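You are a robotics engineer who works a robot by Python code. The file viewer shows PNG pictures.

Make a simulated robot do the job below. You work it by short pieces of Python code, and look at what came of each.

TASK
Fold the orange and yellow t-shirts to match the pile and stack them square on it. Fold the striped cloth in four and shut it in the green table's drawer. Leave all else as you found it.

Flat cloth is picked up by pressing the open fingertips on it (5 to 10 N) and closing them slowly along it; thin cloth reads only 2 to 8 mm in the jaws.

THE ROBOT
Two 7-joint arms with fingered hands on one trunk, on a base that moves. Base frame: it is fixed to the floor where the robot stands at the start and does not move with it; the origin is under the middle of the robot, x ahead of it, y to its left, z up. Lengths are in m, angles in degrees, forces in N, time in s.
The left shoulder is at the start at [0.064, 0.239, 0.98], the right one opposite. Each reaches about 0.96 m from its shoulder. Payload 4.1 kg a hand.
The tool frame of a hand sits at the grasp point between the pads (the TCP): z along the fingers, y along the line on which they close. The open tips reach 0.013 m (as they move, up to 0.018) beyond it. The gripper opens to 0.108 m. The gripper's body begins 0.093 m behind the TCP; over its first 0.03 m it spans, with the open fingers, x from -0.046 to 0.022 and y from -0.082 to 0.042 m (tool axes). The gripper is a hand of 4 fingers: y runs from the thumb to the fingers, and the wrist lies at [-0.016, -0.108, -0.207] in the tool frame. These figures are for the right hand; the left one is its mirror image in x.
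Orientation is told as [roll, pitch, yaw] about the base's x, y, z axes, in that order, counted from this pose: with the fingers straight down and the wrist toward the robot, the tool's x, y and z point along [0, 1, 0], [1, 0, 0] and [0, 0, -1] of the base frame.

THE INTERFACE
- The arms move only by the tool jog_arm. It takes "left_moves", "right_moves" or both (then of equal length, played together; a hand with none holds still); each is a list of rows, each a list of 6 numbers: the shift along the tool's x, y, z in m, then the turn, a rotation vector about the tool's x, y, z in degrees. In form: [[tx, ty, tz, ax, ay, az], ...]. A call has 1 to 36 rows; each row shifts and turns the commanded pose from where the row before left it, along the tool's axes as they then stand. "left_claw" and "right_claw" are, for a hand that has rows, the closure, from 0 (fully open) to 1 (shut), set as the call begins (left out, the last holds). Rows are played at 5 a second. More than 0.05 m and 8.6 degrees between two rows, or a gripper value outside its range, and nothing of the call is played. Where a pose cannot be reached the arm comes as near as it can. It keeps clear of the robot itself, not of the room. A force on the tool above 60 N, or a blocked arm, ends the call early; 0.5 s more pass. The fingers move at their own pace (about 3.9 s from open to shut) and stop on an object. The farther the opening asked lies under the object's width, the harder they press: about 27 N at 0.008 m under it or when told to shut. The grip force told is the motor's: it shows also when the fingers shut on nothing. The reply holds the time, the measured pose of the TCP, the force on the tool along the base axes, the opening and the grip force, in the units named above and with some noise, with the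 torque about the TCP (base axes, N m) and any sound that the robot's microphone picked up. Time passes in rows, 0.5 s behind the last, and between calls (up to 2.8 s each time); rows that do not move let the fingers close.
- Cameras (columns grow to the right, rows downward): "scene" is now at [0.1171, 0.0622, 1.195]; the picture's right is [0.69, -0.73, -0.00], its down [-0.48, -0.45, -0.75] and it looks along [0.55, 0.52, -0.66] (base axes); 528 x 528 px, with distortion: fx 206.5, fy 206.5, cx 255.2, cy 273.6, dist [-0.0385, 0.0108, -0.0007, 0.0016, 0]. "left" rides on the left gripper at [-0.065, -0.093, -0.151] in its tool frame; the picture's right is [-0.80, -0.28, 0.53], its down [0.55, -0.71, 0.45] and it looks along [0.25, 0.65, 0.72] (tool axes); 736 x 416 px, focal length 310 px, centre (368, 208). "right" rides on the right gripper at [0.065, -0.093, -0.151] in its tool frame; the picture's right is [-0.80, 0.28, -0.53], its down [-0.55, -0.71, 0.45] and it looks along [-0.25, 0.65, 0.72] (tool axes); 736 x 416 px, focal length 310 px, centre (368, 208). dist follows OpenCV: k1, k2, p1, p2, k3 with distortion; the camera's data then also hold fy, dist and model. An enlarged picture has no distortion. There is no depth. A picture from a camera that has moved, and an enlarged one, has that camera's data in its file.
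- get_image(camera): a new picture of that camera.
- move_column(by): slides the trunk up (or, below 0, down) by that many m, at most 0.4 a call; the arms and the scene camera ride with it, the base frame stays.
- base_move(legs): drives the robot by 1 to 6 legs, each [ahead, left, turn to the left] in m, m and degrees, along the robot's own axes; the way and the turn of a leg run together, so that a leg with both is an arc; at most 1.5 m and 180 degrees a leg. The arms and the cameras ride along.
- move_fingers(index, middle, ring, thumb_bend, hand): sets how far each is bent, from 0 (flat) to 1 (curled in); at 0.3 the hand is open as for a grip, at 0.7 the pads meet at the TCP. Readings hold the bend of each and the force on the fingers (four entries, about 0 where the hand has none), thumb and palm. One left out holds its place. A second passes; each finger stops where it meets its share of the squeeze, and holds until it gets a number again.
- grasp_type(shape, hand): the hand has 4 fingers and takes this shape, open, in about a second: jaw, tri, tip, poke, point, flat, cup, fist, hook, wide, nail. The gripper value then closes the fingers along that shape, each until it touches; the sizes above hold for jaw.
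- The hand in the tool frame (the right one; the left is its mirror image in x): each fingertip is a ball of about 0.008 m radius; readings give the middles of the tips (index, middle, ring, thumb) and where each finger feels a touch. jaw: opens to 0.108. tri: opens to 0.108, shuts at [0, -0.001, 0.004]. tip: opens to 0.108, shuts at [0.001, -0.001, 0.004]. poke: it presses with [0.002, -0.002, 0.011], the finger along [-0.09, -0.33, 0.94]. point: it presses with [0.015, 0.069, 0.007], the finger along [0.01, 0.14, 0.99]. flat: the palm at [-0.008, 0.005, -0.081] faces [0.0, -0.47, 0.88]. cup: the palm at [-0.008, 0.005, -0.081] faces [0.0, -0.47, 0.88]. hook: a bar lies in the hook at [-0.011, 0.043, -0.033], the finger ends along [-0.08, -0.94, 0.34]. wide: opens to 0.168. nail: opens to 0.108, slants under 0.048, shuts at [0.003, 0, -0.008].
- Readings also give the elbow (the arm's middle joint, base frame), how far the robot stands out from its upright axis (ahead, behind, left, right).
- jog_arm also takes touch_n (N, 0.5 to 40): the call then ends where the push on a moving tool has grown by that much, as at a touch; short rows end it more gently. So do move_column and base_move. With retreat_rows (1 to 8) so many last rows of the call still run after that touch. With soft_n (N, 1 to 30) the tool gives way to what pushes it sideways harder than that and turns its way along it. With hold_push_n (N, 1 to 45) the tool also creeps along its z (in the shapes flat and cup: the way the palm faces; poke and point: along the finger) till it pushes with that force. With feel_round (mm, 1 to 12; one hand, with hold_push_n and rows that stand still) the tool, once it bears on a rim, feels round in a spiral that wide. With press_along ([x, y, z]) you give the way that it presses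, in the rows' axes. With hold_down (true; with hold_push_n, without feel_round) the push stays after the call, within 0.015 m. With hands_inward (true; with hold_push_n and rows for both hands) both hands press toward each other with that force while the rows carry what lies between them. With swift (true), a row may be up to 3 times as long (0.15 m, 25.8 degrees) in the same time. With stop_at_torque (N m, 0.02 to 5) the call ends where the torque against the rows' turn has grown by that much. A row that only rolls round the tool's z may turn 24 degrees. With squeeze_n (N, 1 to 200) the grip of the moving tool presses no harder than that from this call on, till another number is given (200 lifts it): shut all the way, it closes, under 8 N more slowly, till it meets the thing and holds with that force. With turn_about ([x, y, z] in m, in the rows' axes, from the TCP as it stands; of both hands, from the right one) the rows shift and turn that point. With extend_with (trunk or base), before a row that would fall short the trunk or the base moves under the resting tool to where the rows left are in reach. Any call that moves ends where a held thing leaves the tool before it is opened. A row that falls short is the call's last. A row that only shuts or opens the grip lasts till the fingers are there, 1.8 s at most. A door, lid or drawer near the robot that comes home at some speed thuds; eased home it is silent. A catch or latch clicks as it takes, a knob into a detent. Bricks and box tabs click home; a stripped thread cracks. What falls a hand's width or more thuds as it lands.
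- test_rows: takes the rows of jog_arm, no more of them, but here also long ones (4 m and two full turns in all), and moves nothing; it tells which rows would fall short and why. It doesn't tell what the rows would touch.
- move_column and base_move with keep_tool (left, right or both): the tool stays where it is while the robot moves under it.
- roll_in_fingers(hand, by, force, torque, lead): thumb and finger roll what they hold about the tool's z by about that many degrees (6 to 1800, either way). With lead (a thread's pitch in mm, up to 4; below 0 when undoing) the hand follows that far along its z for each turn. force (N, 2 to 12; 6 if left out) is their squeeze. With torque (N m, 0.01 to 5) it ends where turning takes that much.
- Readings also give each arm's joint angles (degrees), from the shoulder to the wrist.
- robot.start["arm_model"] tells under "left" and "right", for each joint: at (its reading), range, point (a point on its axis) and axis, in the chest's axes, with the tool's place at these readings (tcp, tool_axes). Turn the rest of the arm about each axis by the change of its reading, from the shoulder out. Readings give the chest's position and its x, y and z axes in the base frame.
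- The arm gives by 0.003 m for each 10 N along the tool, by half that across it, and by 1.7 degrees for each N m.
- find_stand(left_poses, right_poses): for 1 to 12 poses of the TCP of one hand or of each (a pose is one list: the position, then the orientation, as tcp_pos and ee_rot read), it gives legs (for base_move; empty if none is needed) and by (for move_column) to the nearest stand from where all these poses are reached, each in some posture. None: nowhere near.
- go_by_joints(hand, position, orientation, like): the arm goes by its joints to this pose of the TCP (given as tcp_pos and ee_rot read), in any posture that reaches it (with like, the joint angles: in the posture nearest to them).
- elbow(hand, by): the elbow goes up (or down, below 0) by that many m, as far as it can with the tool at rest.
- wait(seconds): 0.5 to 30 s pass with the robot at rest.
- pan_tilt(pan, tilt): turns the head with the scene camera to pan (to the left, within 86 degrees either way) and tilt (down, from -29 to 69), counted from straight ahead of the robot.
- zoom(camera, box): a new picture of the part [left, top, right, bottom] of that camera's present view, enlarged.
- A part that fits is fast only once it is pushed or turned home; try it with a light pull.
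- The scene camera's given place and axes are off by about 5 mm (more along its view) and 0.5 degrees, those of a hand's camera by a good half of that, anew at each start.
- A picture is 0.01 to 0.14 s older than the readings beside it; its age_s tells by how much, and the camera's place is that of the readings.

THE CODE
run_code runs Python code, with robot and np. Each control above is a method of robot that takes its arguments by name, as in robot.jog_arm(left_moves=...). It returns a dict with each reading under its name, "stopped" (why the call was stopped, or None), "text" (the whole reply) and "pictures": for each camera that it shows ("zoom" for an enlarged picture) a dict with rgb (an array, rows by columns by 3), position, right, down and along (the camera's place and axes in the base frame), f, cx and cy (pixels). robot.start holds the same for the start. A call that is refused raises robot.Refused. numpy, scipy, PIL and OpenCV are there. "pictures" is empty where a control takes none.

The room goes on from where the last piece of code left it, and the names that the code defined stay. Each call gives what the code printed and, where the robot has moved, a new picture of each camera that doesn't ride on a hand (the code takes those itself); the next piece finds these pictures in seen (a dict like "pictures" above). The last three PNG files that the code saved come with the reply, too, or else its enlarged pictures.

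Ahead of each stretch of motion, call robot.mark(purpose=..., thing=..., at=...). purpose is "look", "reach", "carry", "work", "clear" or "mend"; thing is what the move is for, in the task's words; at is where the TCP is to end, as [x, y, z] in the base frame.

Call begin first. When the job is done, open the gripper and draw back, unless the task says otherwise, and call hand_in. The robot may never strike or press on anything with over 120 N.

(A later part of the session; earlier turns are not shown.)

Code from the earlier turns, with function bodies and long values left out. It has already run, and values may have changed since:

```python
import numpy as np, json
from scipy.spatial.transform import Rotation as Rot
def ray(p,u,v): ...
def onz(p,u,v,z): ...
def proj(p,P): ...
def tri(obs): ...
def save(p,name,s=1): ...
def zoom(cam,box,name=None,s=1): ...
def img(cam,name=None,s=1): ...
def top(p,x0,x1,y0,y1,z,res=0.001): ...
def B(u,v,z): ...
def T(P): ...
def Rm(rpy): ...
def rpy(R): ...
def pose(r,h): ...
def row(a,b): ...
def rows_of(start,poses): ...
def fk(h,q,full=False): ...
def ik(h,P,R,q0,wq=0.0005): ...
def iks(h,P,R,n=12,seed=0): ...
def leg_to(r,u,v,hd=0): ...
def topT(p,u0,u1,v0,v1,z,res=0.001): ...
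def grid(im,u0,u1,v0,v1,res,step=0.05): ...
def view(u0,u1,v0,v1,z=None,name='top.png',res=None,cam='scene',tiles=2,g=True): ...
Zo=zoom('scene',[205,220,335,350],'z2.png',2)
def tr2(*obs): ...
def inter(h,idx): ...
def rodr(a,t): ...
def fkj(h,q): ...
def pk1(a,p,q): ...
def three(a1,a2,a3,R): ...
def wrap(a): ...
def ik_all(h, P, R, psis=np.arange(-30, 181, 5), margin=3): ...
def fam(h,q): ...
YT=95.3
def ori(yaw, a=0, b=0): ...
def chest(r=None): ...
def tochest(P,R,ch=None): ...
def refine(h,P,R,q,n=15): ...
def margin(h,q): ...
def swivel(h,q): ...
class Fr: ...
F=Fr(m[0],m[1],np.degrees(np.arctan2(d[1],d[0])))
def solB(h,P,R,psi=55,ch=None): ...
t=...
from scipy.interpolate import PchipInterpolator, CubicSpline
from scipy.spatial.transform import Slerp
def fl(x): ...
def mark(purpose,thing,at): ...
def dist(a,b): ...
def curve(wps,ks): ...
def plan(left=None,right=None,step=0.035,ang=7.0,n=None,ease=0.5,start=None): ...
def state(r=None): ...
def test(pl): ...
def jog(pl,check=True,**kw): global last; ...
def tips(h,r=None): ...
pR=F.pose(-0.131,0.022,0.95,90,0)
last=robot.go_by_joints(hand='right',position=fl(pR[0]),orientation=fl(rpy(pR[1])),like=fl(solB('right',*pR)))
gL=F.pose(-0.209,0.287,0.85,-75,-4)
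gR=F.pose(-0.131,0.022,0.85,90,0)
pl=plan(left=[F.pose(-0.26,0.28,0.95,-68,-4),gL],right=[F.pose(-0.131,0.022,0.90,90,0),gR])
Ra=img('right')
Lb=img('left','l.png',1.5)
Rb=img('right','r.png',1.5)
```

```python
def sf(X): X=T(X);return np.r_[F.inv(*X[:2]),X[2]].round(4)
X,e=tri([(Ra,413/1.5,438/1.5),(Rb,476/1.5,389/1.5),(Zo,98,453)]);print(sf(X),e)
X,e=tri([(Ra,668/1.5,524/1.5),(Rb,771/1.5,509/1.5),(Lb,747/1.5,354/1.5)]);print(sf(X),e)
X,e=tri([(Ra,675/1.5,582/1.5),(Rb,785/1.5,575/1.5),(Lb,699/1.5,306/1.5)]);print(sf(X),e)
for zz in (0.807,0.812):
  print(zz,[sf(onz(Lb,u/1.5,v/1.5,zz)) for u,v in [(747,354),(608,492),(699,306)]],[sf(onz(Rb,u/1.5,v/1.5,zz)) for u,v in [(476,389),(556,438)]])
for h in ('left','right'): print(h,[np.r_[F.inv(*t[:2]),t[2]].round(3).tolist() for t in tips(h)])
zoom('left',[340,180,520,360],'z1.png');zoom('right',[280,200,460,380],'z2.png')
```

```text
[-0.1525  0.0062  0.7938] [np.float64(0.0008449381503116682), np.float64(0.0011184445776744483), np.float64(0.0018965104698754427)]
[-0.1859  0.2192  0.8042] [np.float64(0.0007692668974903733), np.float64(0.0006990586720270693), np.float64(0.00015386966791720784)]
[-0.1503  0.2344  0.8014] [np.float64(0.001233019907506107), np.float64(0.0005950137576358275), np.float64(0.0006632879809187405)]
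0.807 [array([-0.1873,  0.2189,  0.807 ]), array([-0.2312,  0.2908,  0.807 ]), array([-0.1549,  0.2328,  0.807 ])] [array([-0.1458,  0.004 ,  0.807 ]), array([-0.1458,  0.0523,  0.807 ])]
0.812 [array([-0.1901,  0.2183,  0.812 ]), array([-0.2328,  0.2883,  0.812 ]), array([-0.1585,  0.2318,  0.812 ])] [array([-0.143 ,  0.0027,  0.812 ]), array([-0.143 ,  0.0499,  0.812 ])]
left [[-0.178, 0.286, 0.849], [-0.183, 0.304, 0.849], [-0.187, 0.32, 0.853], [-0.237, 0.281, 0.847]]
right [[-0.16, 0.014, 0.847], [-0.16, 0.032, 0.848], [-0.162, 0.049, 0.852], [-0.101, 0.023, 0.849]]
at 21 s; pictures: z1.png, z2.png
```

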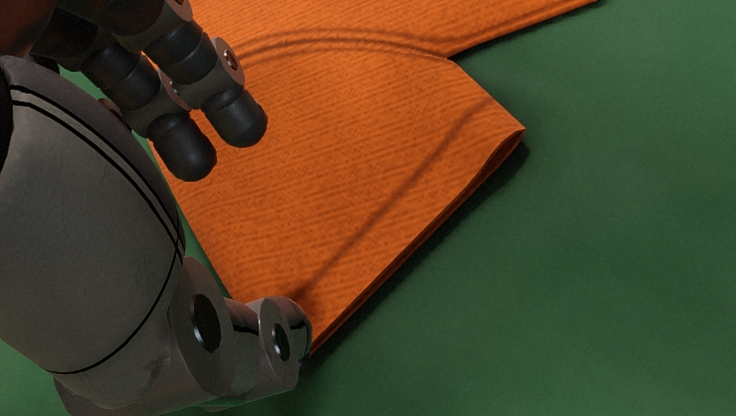

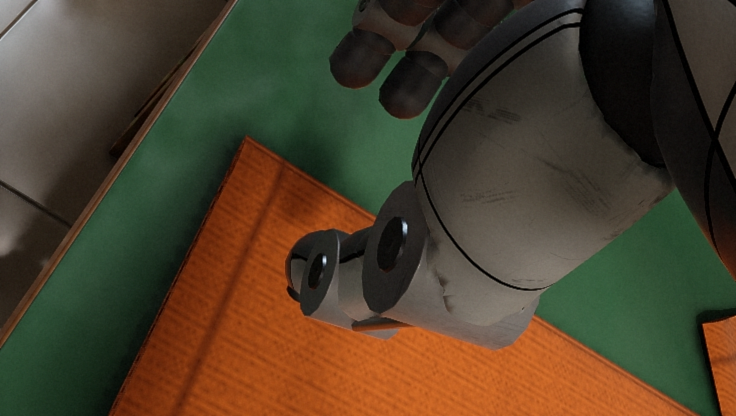

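```python
def lin(h,d,n):
    R=pose(last,h)[1];v=R.T@np.array(d)/n;return [fl(v)+[0.,0.,0.] for _ in range(n)]
def still(n): return [[0.]*6 for _ in range(n)]
mark('reach','orange t-shirt',F.P(-0.209,0.287,0.815))
jog(dict(left_moves=lin('left',[0,0,-0.048],8),right_moves=lin('right',[0,0,-0.048],8)),touch_n=5)
jog(dict(left_moves=still(4),right_moves=still(4)),check=False,hold_push_n=6)
for h in ('left','right'): print(h,[np.r_[F.inv(*t[:2]),t[2]].round(4).tolist() for t in tips(h)])
zoom('left',[340,180,520,360],'z1.png');zoom('right',[280,200,460,380],'z2.png')
```

```text
8 rows: ok
L uvz [-0.6709  0.3069  0.8145] yaw -72 a -4 F [1.0, 0.8, -0.3] w 0.0439 gf 0.1 ff [0.0, 0.0, 0.0, 0.0, 0.7, 0.0] q [33, 35, -38, 88, 73, -60, -42]
R uvz [-0.5795  0.0463  0.8144] yaw 93 a -0 F [-1.6, 1.2, 1.0] w 0.0439 gf 0.1 ff [0.1, 0.1, 0.0, 0.0, 0.0, 0.0] q [32, 27, -75, 119, 38, -60, -2]
t 23.6 stopped stopped in row 8 (left hand): the force on the tool changed by as much as was asked; the commanded pose now lies on the row's line, as far along as the tool got {'left_touch': [None, None, None, [-0.0009, -0.0326, 0.0137]], "left joints allow a turn about the tool's z of": [150.0, -120.0], "right joints allow a turn about the tool's z of": [100.0, -230.0], 'stopped in row 8 (left hand)': "the force on the tool changed by as much as was asked; the commanded pose now lies on the row's line, as far along as the tool got"} chest z 1.2993
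L uvz [-0.6709  0.3069  0.8147] yaw -72 a -4 F [1.4, -0.2, 6.3] w 0.043 gf 0.2 ff [0.0, 0.0, 0.1, 0.0, 7.0, 0.1] q [33, 35, -39, 88, 73, -60, -42]
R uvz [-0.5795  0.0462  0.8137] yaw 93 a -0 F [-1.4, 1.5, 6.4] w 0.0446 gf 0.0 ff [0.0, 0.0, 0.0, 0.0, 0.0, 0.1] q [32, 27, -75, 119, 38, -60, -2]
t 24.6 stopped None {'left_mean force': [1.32, -0.23, 6.0], 'left_touch': [None, None, None, [-0.0012, -0.0331, 0.0133]], 'right_mean force': [-1.53, 2.03, 4.41], "left joints allow a turn about the tool's z of": [150.0, -120.0], "right joints allow a turn about the tool's z of": [100.0, -230.0]} chest z 1.2995
left [[-0.1774, 0.2865, 0.8124], [-0.1832, 0.3046, 0.8123], [-0.1868, 0.3205, 0.8171], [-0.237, 0.2815, 0.8107]]
right [[-0.1597, 0.0141, 0.8093], [-0.16, 0.032, 0.8098], [-0.1613, 0.0489, 0.8141], [-0.1004, 0.0233, 0.811]]
at 25 s; pictures: scene, z1.png, z2.png
```

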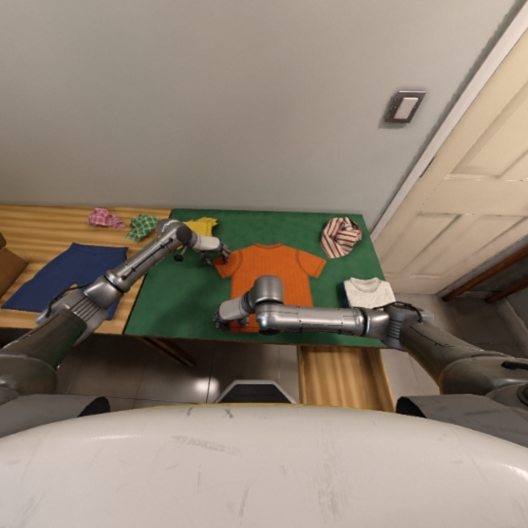

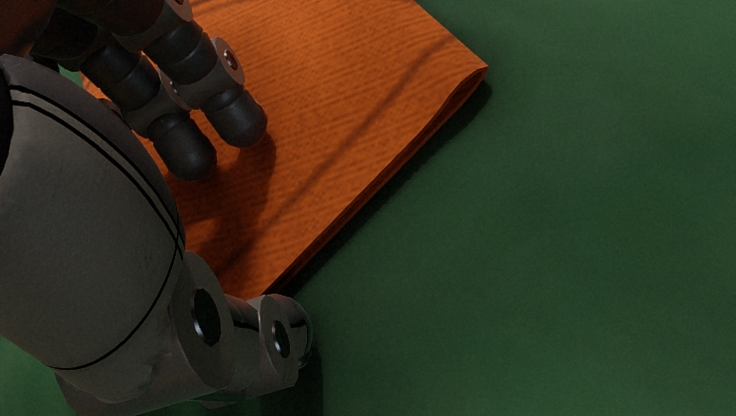

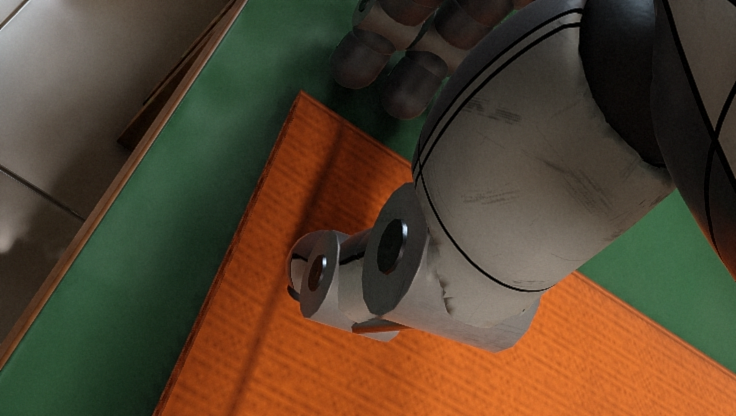

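```python
ZT=0.799
jog(dict(left_moves=[[0,0,0.001,1.85,0,0]]*2+still(2),right_moves=[[0,0,0.0006,1.1,0,0]]*2+still(2)),check=False,hold_push_n=6)
mark('work','orange t-shirt',F.P(-0.19,0.29,0.813))
jog(dict(left_moves=[[0,0.0028,0,0,0,0]]*6+still(4),right_moves=[[0,-0.0028,0,0,0,0]]*6+still(4)),check=False,hold_push_n=6,left_claw=1,right_claw=1)
for h in ('left','right'): print(h,[np.r_[F.inv(*t[:2]),t[2]].round(4).tolist() for t in tips(h)])
zoom('left',[320,160,540,380],'z1.png');zoom('right',[260,180,480,400],'z2.png')
Zq=zoom('scene',[195,220,335,360],'z3.png',2)
```

```text
L uvz [-0.6704  0.3069  0.8133] yaw -72 a -0 F [1.0, -0.5, 6.2] w 0.0434 gf 0.1 ff [0.1, 0.0, 0.0, 0.1, 0.0, 0.0] q [34, 34, -40, 88, 70, -62, -39]
R uvz [-0.5807  0.0458  0.8137] yaw 93 a 2 F [-1.1, 3.2, 8.0] w 0.0398 gf 0.0 ff [2.8, 2.0, 0.1, 0.0, 0.0, 0.1] q [33, 26, -75, 119, 38, -61, -1]
t 25.9 stopped None {'left_mean force': [1.02, -0.39, 5.26], 'right_mean force': [-1.06, 3.05, 6.78], 'right_touch': [[0.0123, 0.0288, 0.0134], [-0.013, 0.0275, 0.0131], None, None], "left joints allow a turn about the tool's z of": [150.0, -110.0], "right joints allow a turn about the tool's z of": [100.0, -220.0]} chest z 1.2995
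L uvz [-0.6547  0.3121  0.8137] yaw -72 a -0 F [-0.4, 0.0, 5.3] w 0.0 gf 27.1 ff [0.0, 0.0, 0.1, 0.0, 0.0, 0.0] q [35, 33, -41, 87, 69, -62, -38]
R uvz [-0.5637  0.047   0.8142] yaw 93 a 2 F [-0.4, 3.0, 5.7] w 0.0 gf 26.7 ff [0.0, 2.5, 0.1, 0.1, 0.0, 0.1] q [33, 29, -75, 120, 39, -61, -1]
t 28.4 stopped None {'left_mean force': [1.52, -0.05, 6.03], 'right_mean force': [-0.89, 2.95, 7.04], 'right_touch': [None, [-0.0113, 0.0029, 0.0142], None, None], "left joints allow a turn about the tool's z of": [140.0, -120.0], "right joints allow a turn about the tool's z of": [110.0, -230.0]} chest z 1.2994
left [[-0.1867, 0.2834, 0.8083], [-0.1912, 0.2997, 0.809], [-0.1988, 0.3171, 0.8141], [-0.2011, 0.2878, 0.8092]]
right [[-0.118, 0.0122, 0.8083], [-0.1182, 0.0286, 0.809], [-0.1142, 0.0483, 0.8134], [-0.1045, 0.0201, 0.8108]]
at 29 s; pictures: scene, z1.png, z2.png, z3.png
```

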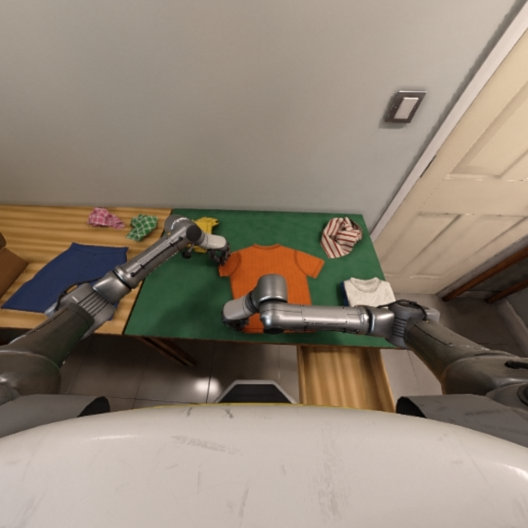

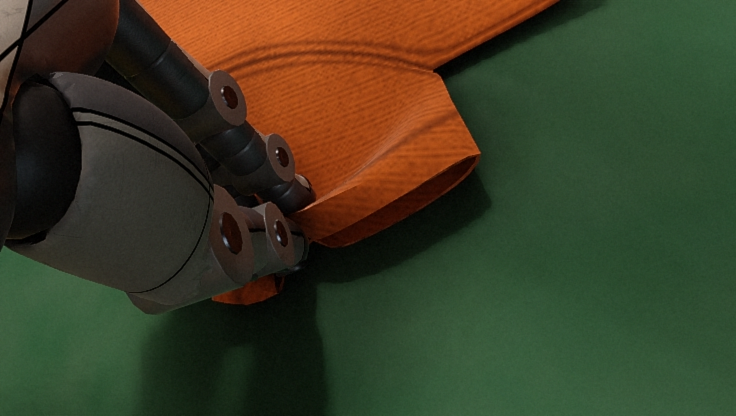

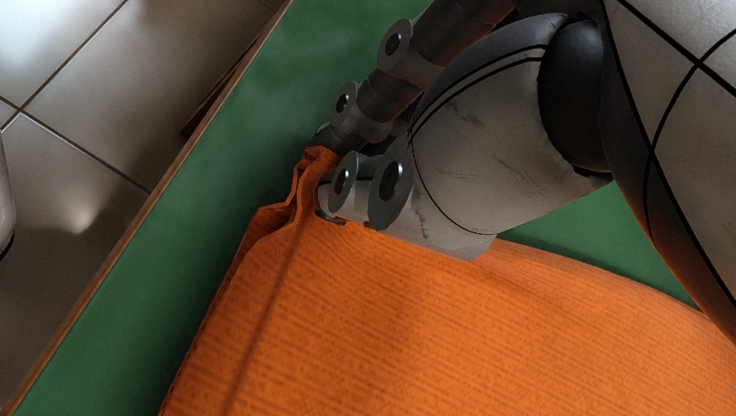

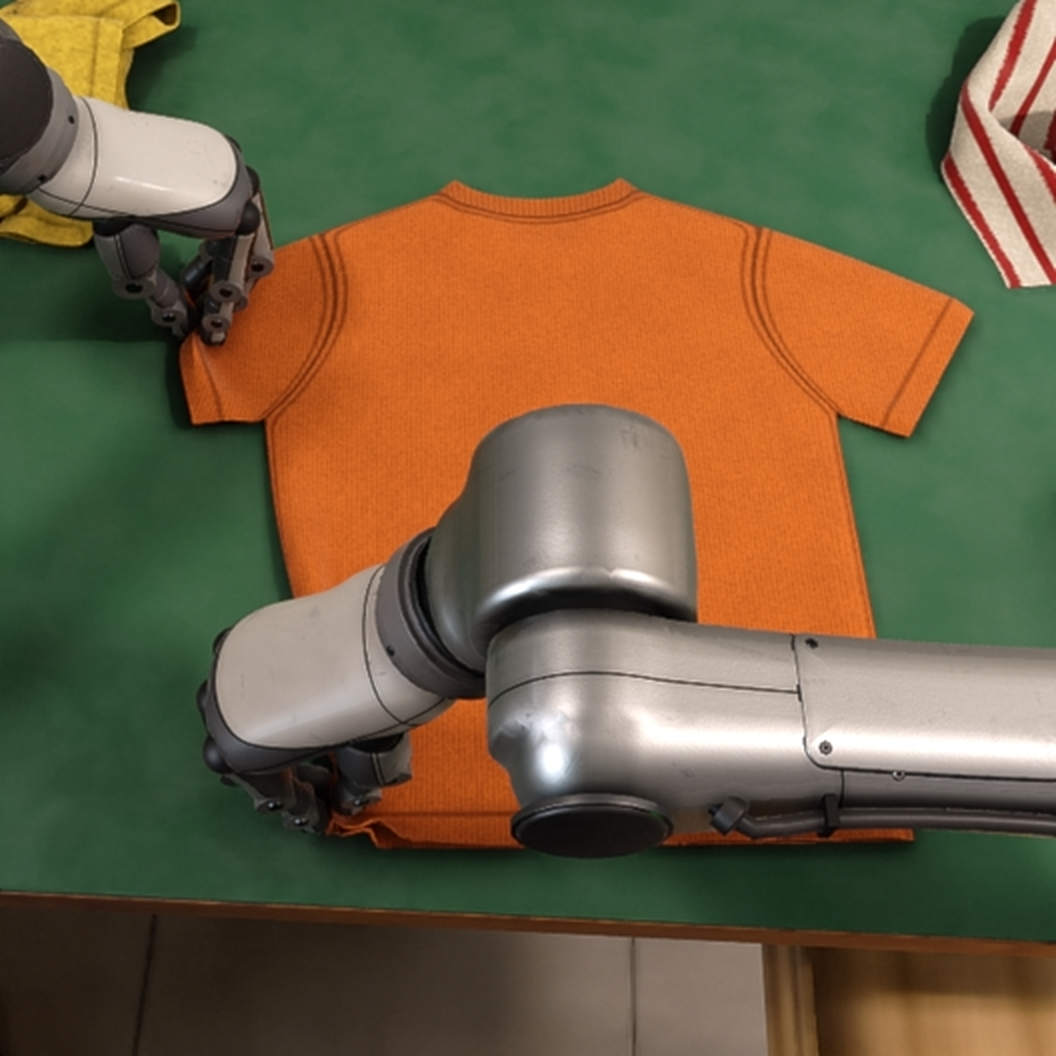

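```python
def arc(Fm,s0,s1,t0,t1,z0,z1,hpk,yaw0,yaw1,a0,a1,n=6):
    out=[]
    for k in range(1,n+1):
        x=k/n;w=(1-np.cos(np.pi*x))/2
        out.append(Fm.pose(s0+(s1-s0)*w,t0+(t1-t0)*w,z0+(z1-z0)*w+hpk*np.sin(np.pi*x),yaw0+(yaw1-yaw0)*x,a0+(a1-a0)*x))
    return out
print(sf(pose(last,'left')[0]),sf(pose(last,'right')[0]))
aL=arc(F,-0.192,0.022,0.291,0.291,0.8137,0.840,0.075,-75,-102,0,25)
aR=arc(F,-0.114,-0.050,0.022,0.022,0.8142,0.836,0.026,90,90,2,-25)
pl=plan(left=aL,right=aR,step=0.022,ang=5)
mark('work','orange t-shirt',aL[-1])
jog(pl)
img('left','l.png',1.5);img('right','r.png',1.5)
Zq=zoom('scene',[195,220,335,360],'z3.png',2)
```

```text
[-0.192   0.2912  0.8137] [-0.1146  0.0218  0.8142]
15 rows: ok
L uvz [-0.4396  0.323   0.8368] yaw -99 a 25 F [0.9, -3.1, -1.5] w 0.0 gf 27.2 ff [0.0, 0.0, 0.0, 0.1, 0.0, 0.0] q [62, 4, -62, 58, 64, -77, -42]
R uvz [-0.499   0.0504  0.8334] yaw 93 a -25 F [-0.8, 2.7, 1.3] w 0.0 gf 26.6 ff [0.0, 0.0, 0.0, 0.0, 0.0, 0.0] q [28, 49, -72, 124, 65, -24, -29]
t 33.1 stopped None {"left joints allow a turn about the tool's z of": [20.0, -100.0], "right joints allow a turn about the tool's z of": [90.0, -260.0]} chest z 1.2994
at 35 s; pictures: scene, l.png, r.png, z3.png
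```

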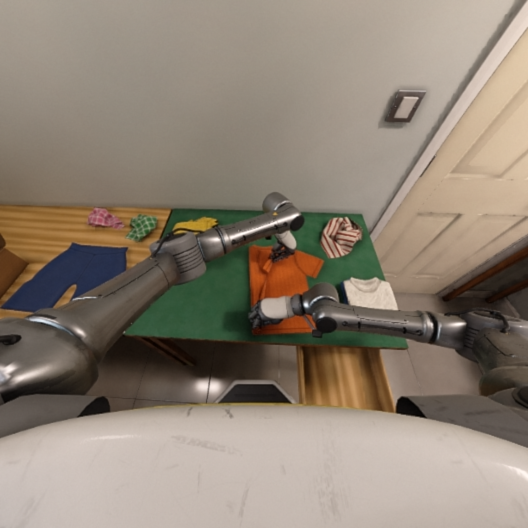

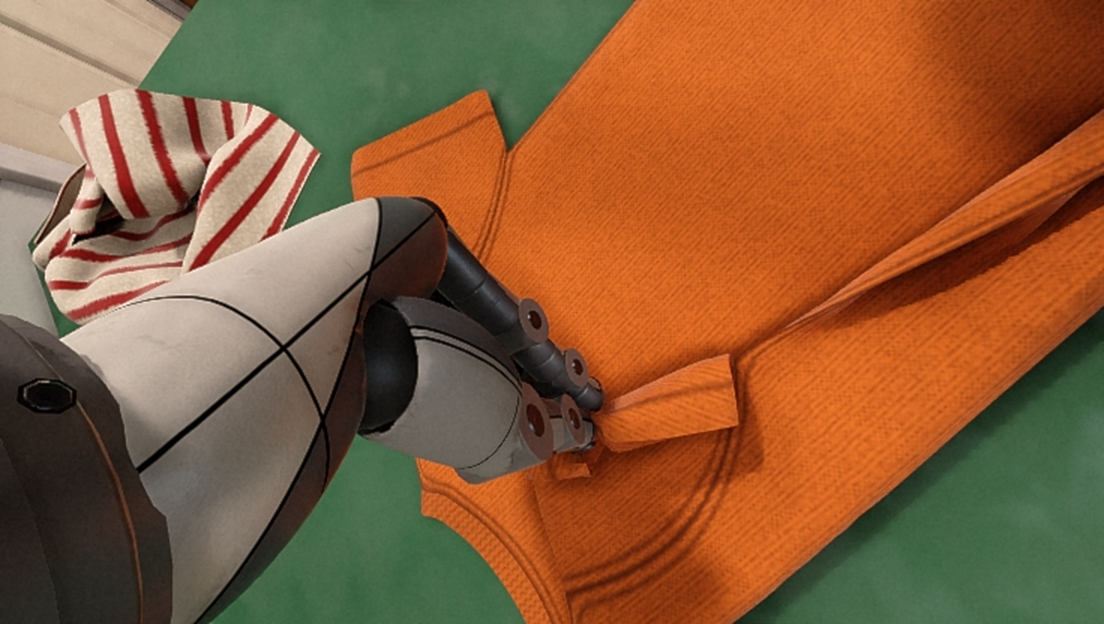

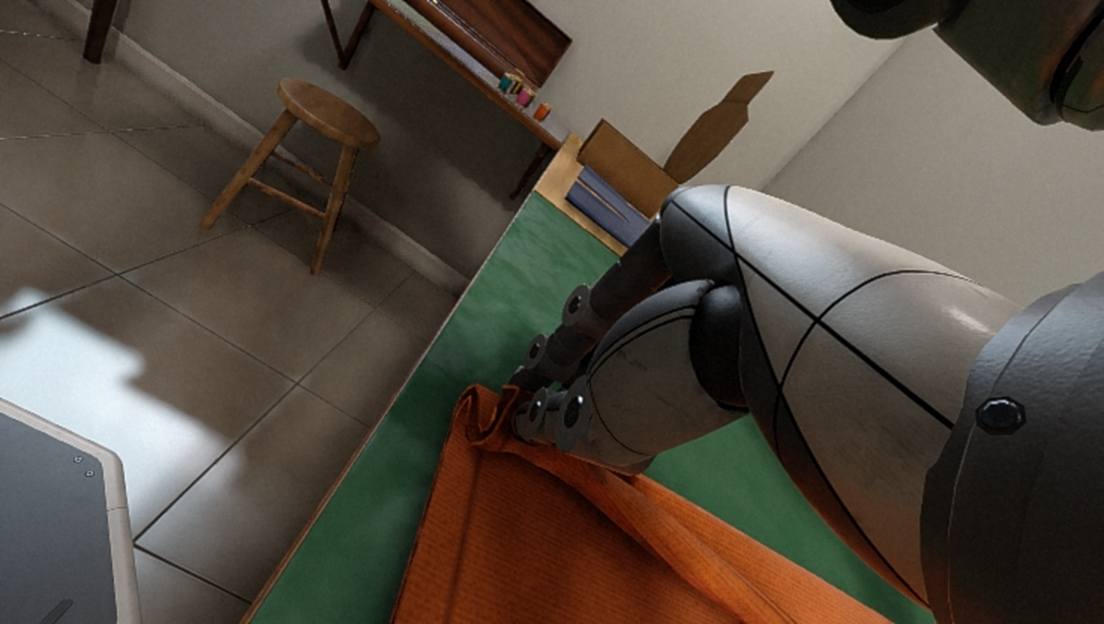

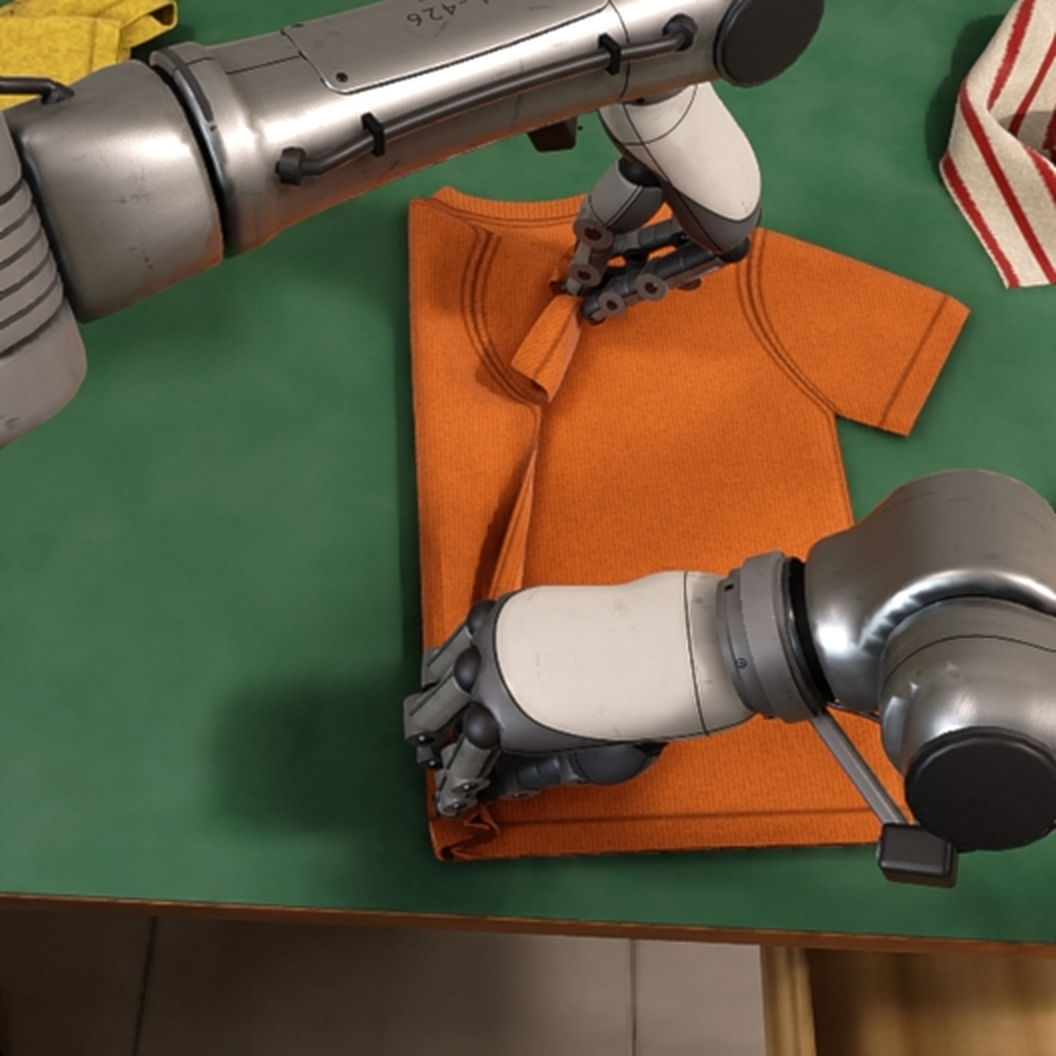

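```python
for u,v in [(410,200),(412,400),(420,600),(432,850),(445,187),(838,413),(970,312),(540,408)]:
    print((u,v),sf(onz(Zq,u/2,v/2,0.805)))
view(-0.65,-0.15,-0.02,0.48,z=0.805)
zoom('right',[280,200,460,380],'z2.png',1.5)
zoom('left',[340,200,520,380],'z1.png',1.5)
```

```text
(410, 200) [-0.0829  0.3835  0.805 ]
(412, 400) [-0.0803  0.2415  0.805 ]
(420, 600) [-0.0752  0.1221  0.805 ]
(432, 850) [-0.0689 -0.0027  0.805 ]
(445, 187) [-0.0623  0.3935  0.805 ]
(838, 413) [0.1479 0.2317 0.805 ]
(970, 312) [0.2314 0.2989 0.805 ]
(540, 408) [-0.0116  0.2359  0.805 ]
at 40 s; pictures: top.png, z2.png, z1.png
```

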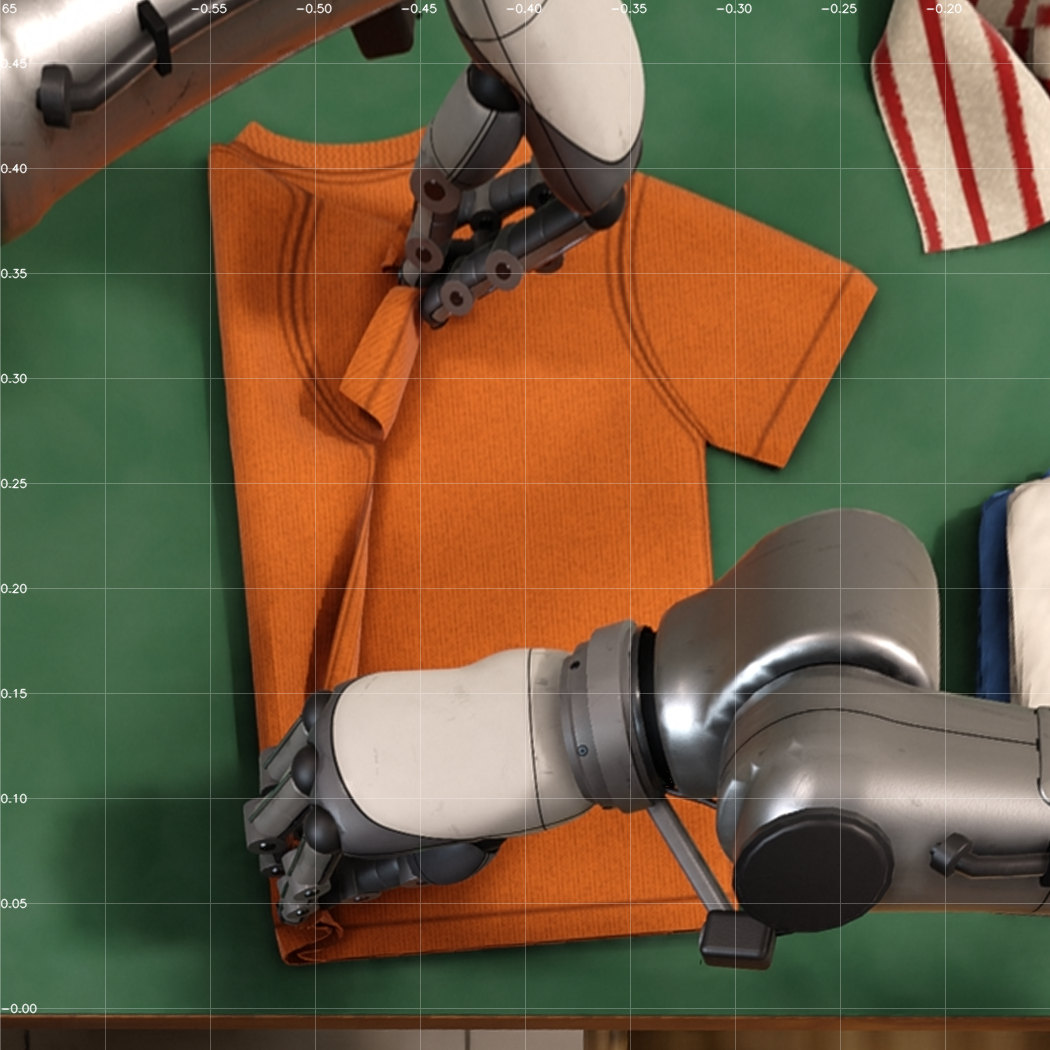

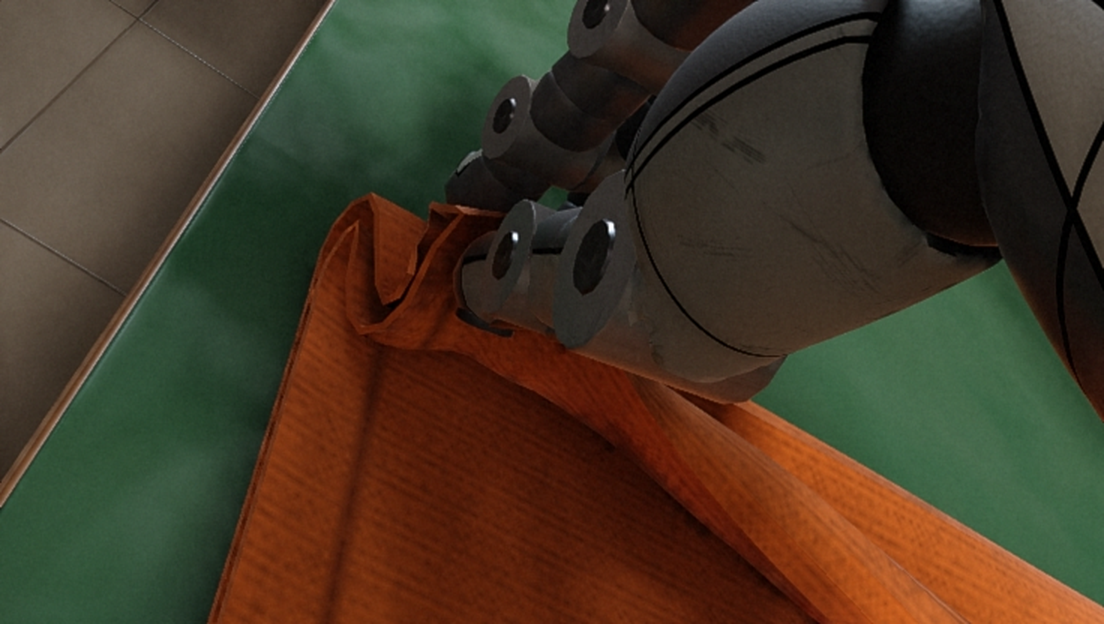

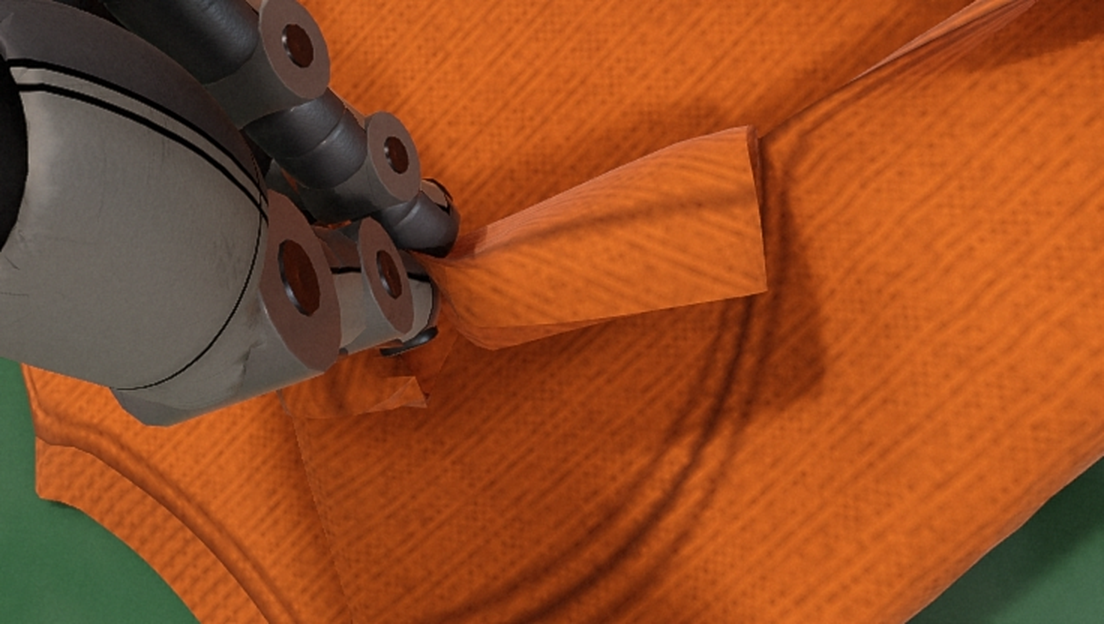

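```python
mark('clear','orange t-shirt',F.P(-0.04,0.022,0.835))
pl=plan(right=[F.pose(-0.060,0.022,0.831,90,-25)],left=[F.pose(0.022,0.291,0.835,-102,25)],n=2)
jog(pl,check=False)
pl=plan(right=[F.pose(-0.040,0.022,0.840,90,-20)],left=[F.pose(0.040,0.291,0.845,-102,20)],n=7,ease=0)
jog(pl,check=False,left_claw=0.6,right_claw=0.6)
zoom('right',[280,200,460,380],'z2.png',1.5)
zoom('left',[340,200,520,380],'z1.png',1.5)
Zq=zoom('scene',[195,220,335,360],'z3.png',2)
```

```text
L uvz [-0.4416  0.3221  0.8347] yaw -99 a 25 F [-1.5, -1.3, -0.2] w 0.0 gf 27.3 ff [0.0, 0.1, 0.0, 0.0, 0.0, 0.0] q [61, 4, -62, 59, 64, -77, -42]
R uvz [-0.5086  0.0499  0.8321] yaw 93 a -25 F [-0.7, 1.5, 0.1] w 0.0 gf 26.8 ff [0.0, 0.0, 0.0, 0.0, 0.0, 0.1] q [27, 47, -72, 124, 63, -25, -28]
t 42.2 stopped None {"left joints allow a turn about the tool's z of": [20.0, -90.0], "right joints allow a turn about the tool's z of": [90.0, -260.0]} chest z 1.2994
L uvz [-0.4232  0.3237  0.8454] yaw -99 a 20 F [-2.3, -0.6, -0.7] w 0.0432 gf 0.0 ff [0.1, 0.1, 0.0, 0.0, 0.0, 0.0] q [61, 4, -60, 59, 66, -75, -43]
R uvz [-0.4896  0.0511  0.8392] yaw 93 a -20 F [0.1, -0.1, 1.3] w 0.0439 gf 0.1 ff [0.0, 0.0, 0.0, 0.1, 0.0, 0.0] q [27, 49, -71, 127, 58, -31, -22]
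t 44.3 stopped None {"left joints allow a turn about the tool's z of": [20.0, -100.0], "right joints allow a turn about the tool's z of": [100.0, -260.0]} chest z 1.2994
at 44 s; pictures: scene, z2.png, z1.png, z3.png
```

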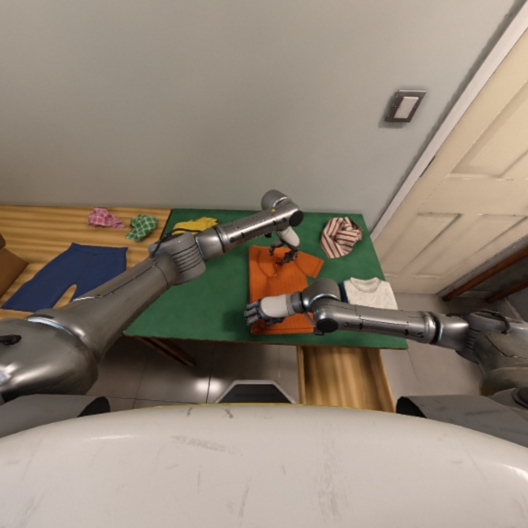

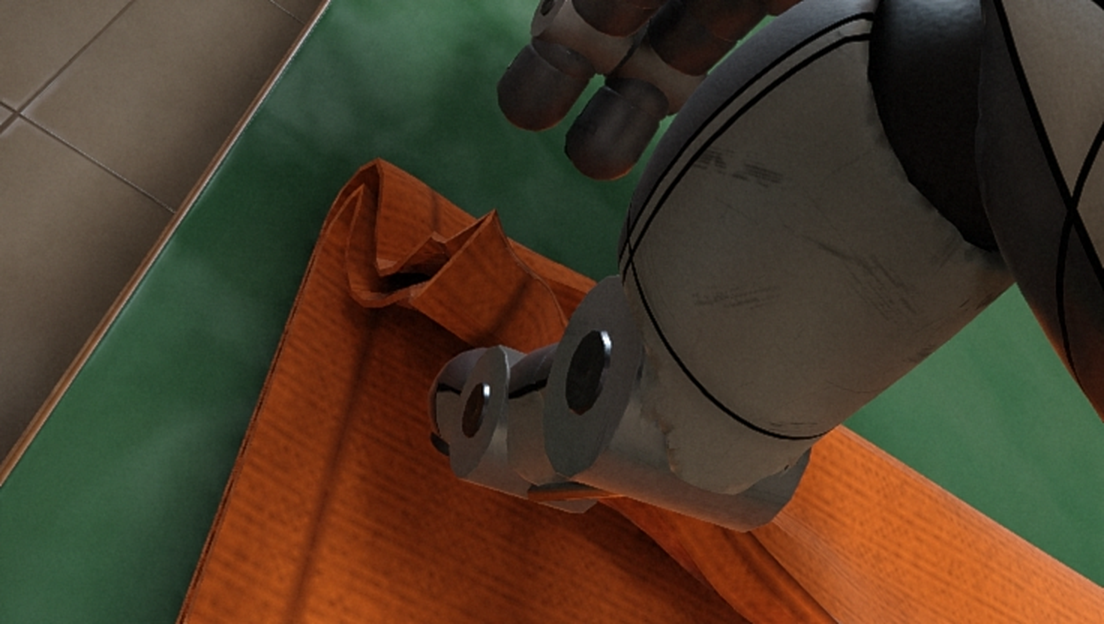

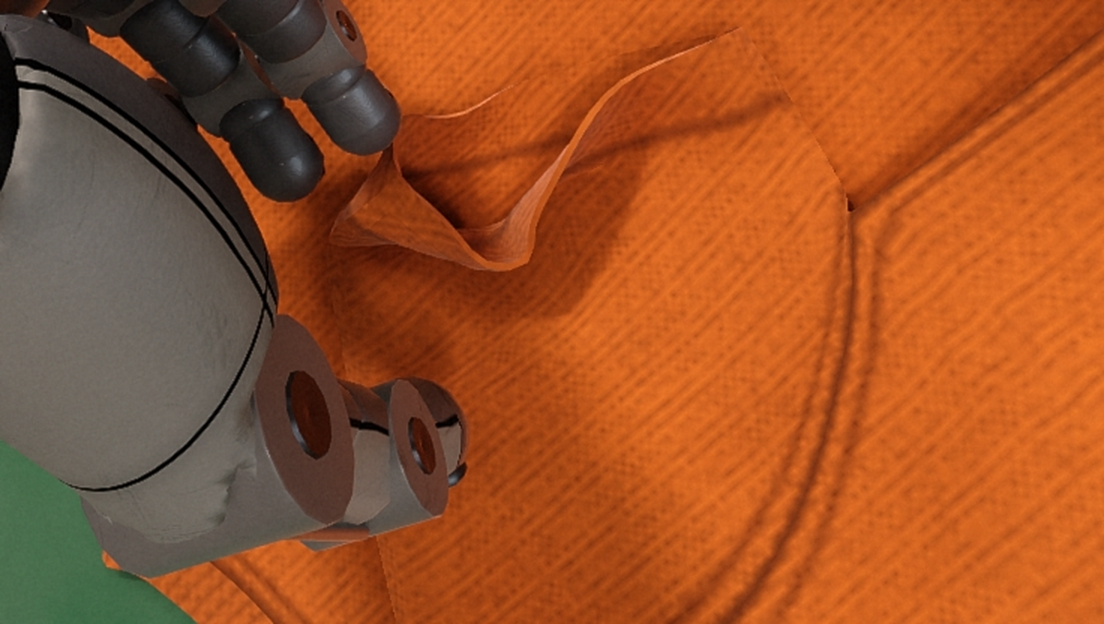

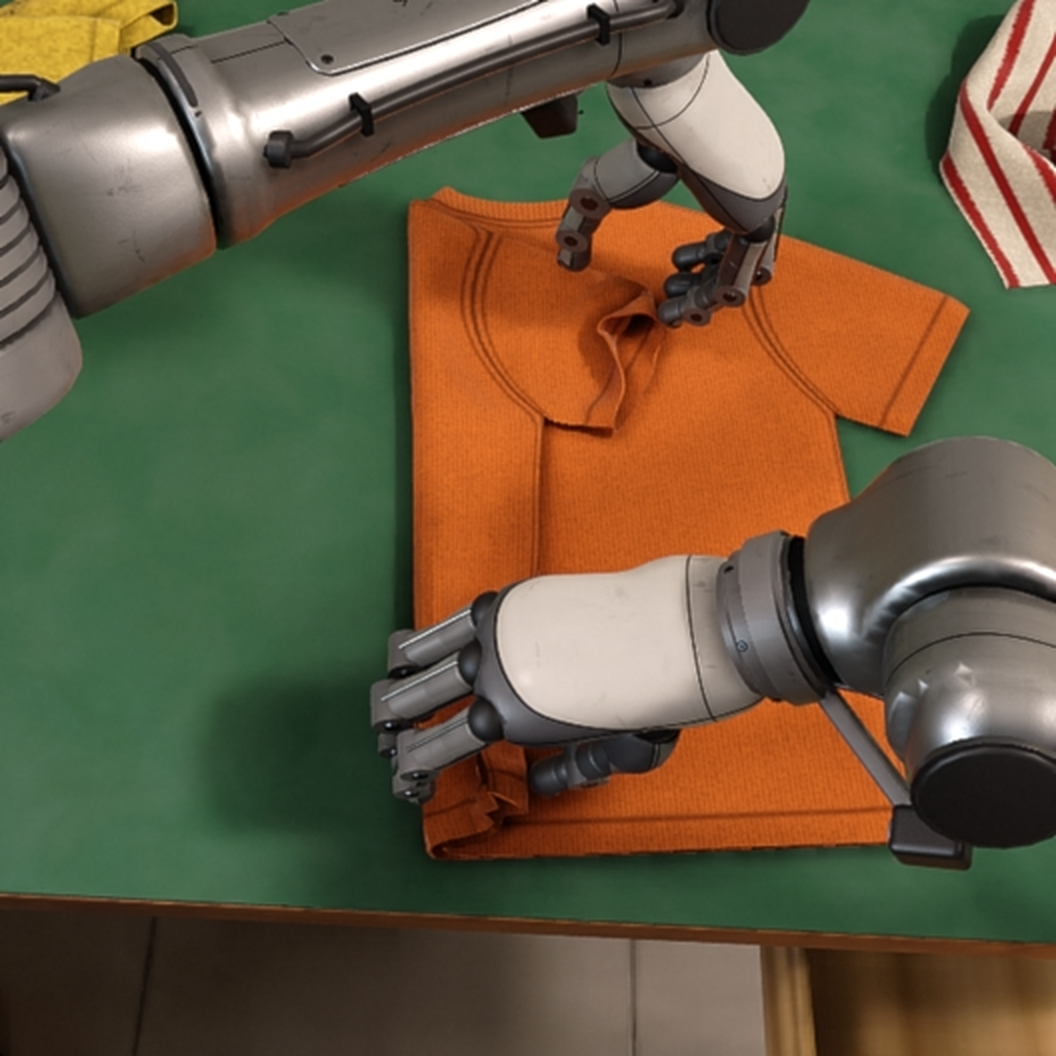

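```python
wl=[F.pose(0.052,0.288,0.827,-100,2),F.pose(0.11,0.285,0.826,-98,0),F.pose(0.09,0.26,0.89,-95,0),F.pose(0.03,0.15,0.92,-92,0),F.pose(0.10,0.035,0.89,-90,2),F.pose(0.128,0.022,0.845,-90,2)]
wr=[F.pose(-0.042,0.020,0.826,90,0),F.pose(0.030,0.020,0.824,90,2),F.pose(0.15,0.04,0.89,88,0),F.pose(0.25,0.15,0.93,82,0),F.pose(0.215,0.275,0.89,76,0),F.pose(0.203,0.287,0.845,75,0)]
pl=plan(left=wl,right=wr,step=0.03,ang=7)
mark('reach','orange t-shirt',wr[-1])
jog(pl)
Lb=img('left','l.png',1.5);Rb=img('right','r.png',1.5)
Zq=zoom('scene',[195,220,335,360],'z3.png',2)
```

```text
25 rows: ok
L uvz [-0.3233  0.0583  0.8438] yaw -88 a 2 F [1.6, -0.6, -0.4] w 0.0432 gf 0.0 ff [0.1, 0.0, 0.0, 0.0, 0.0, 0.0] q [33, 7, -70, 109, 35, -72, -2]
R uvz [-0.2599  0.3277  0.8453] yaw 78 a -0 F [-2.5, 0.3, 0.5] w 0.0439 gf 0.1 ff [0.1, 0.0, 0.0, 0.0, 0.1, 0.0] q [48, 56, -63, 88, 98, -47, -48]
t 50.0 stopped None {"left joints allow a turn about the tool's z of": [130.0, -50.0], "right joints allow a turn about the tool's z of": [160.0, -140.0]} chest z 1.2991
at 50 s; pictures: scene, l.png, r.png, z3.png
```

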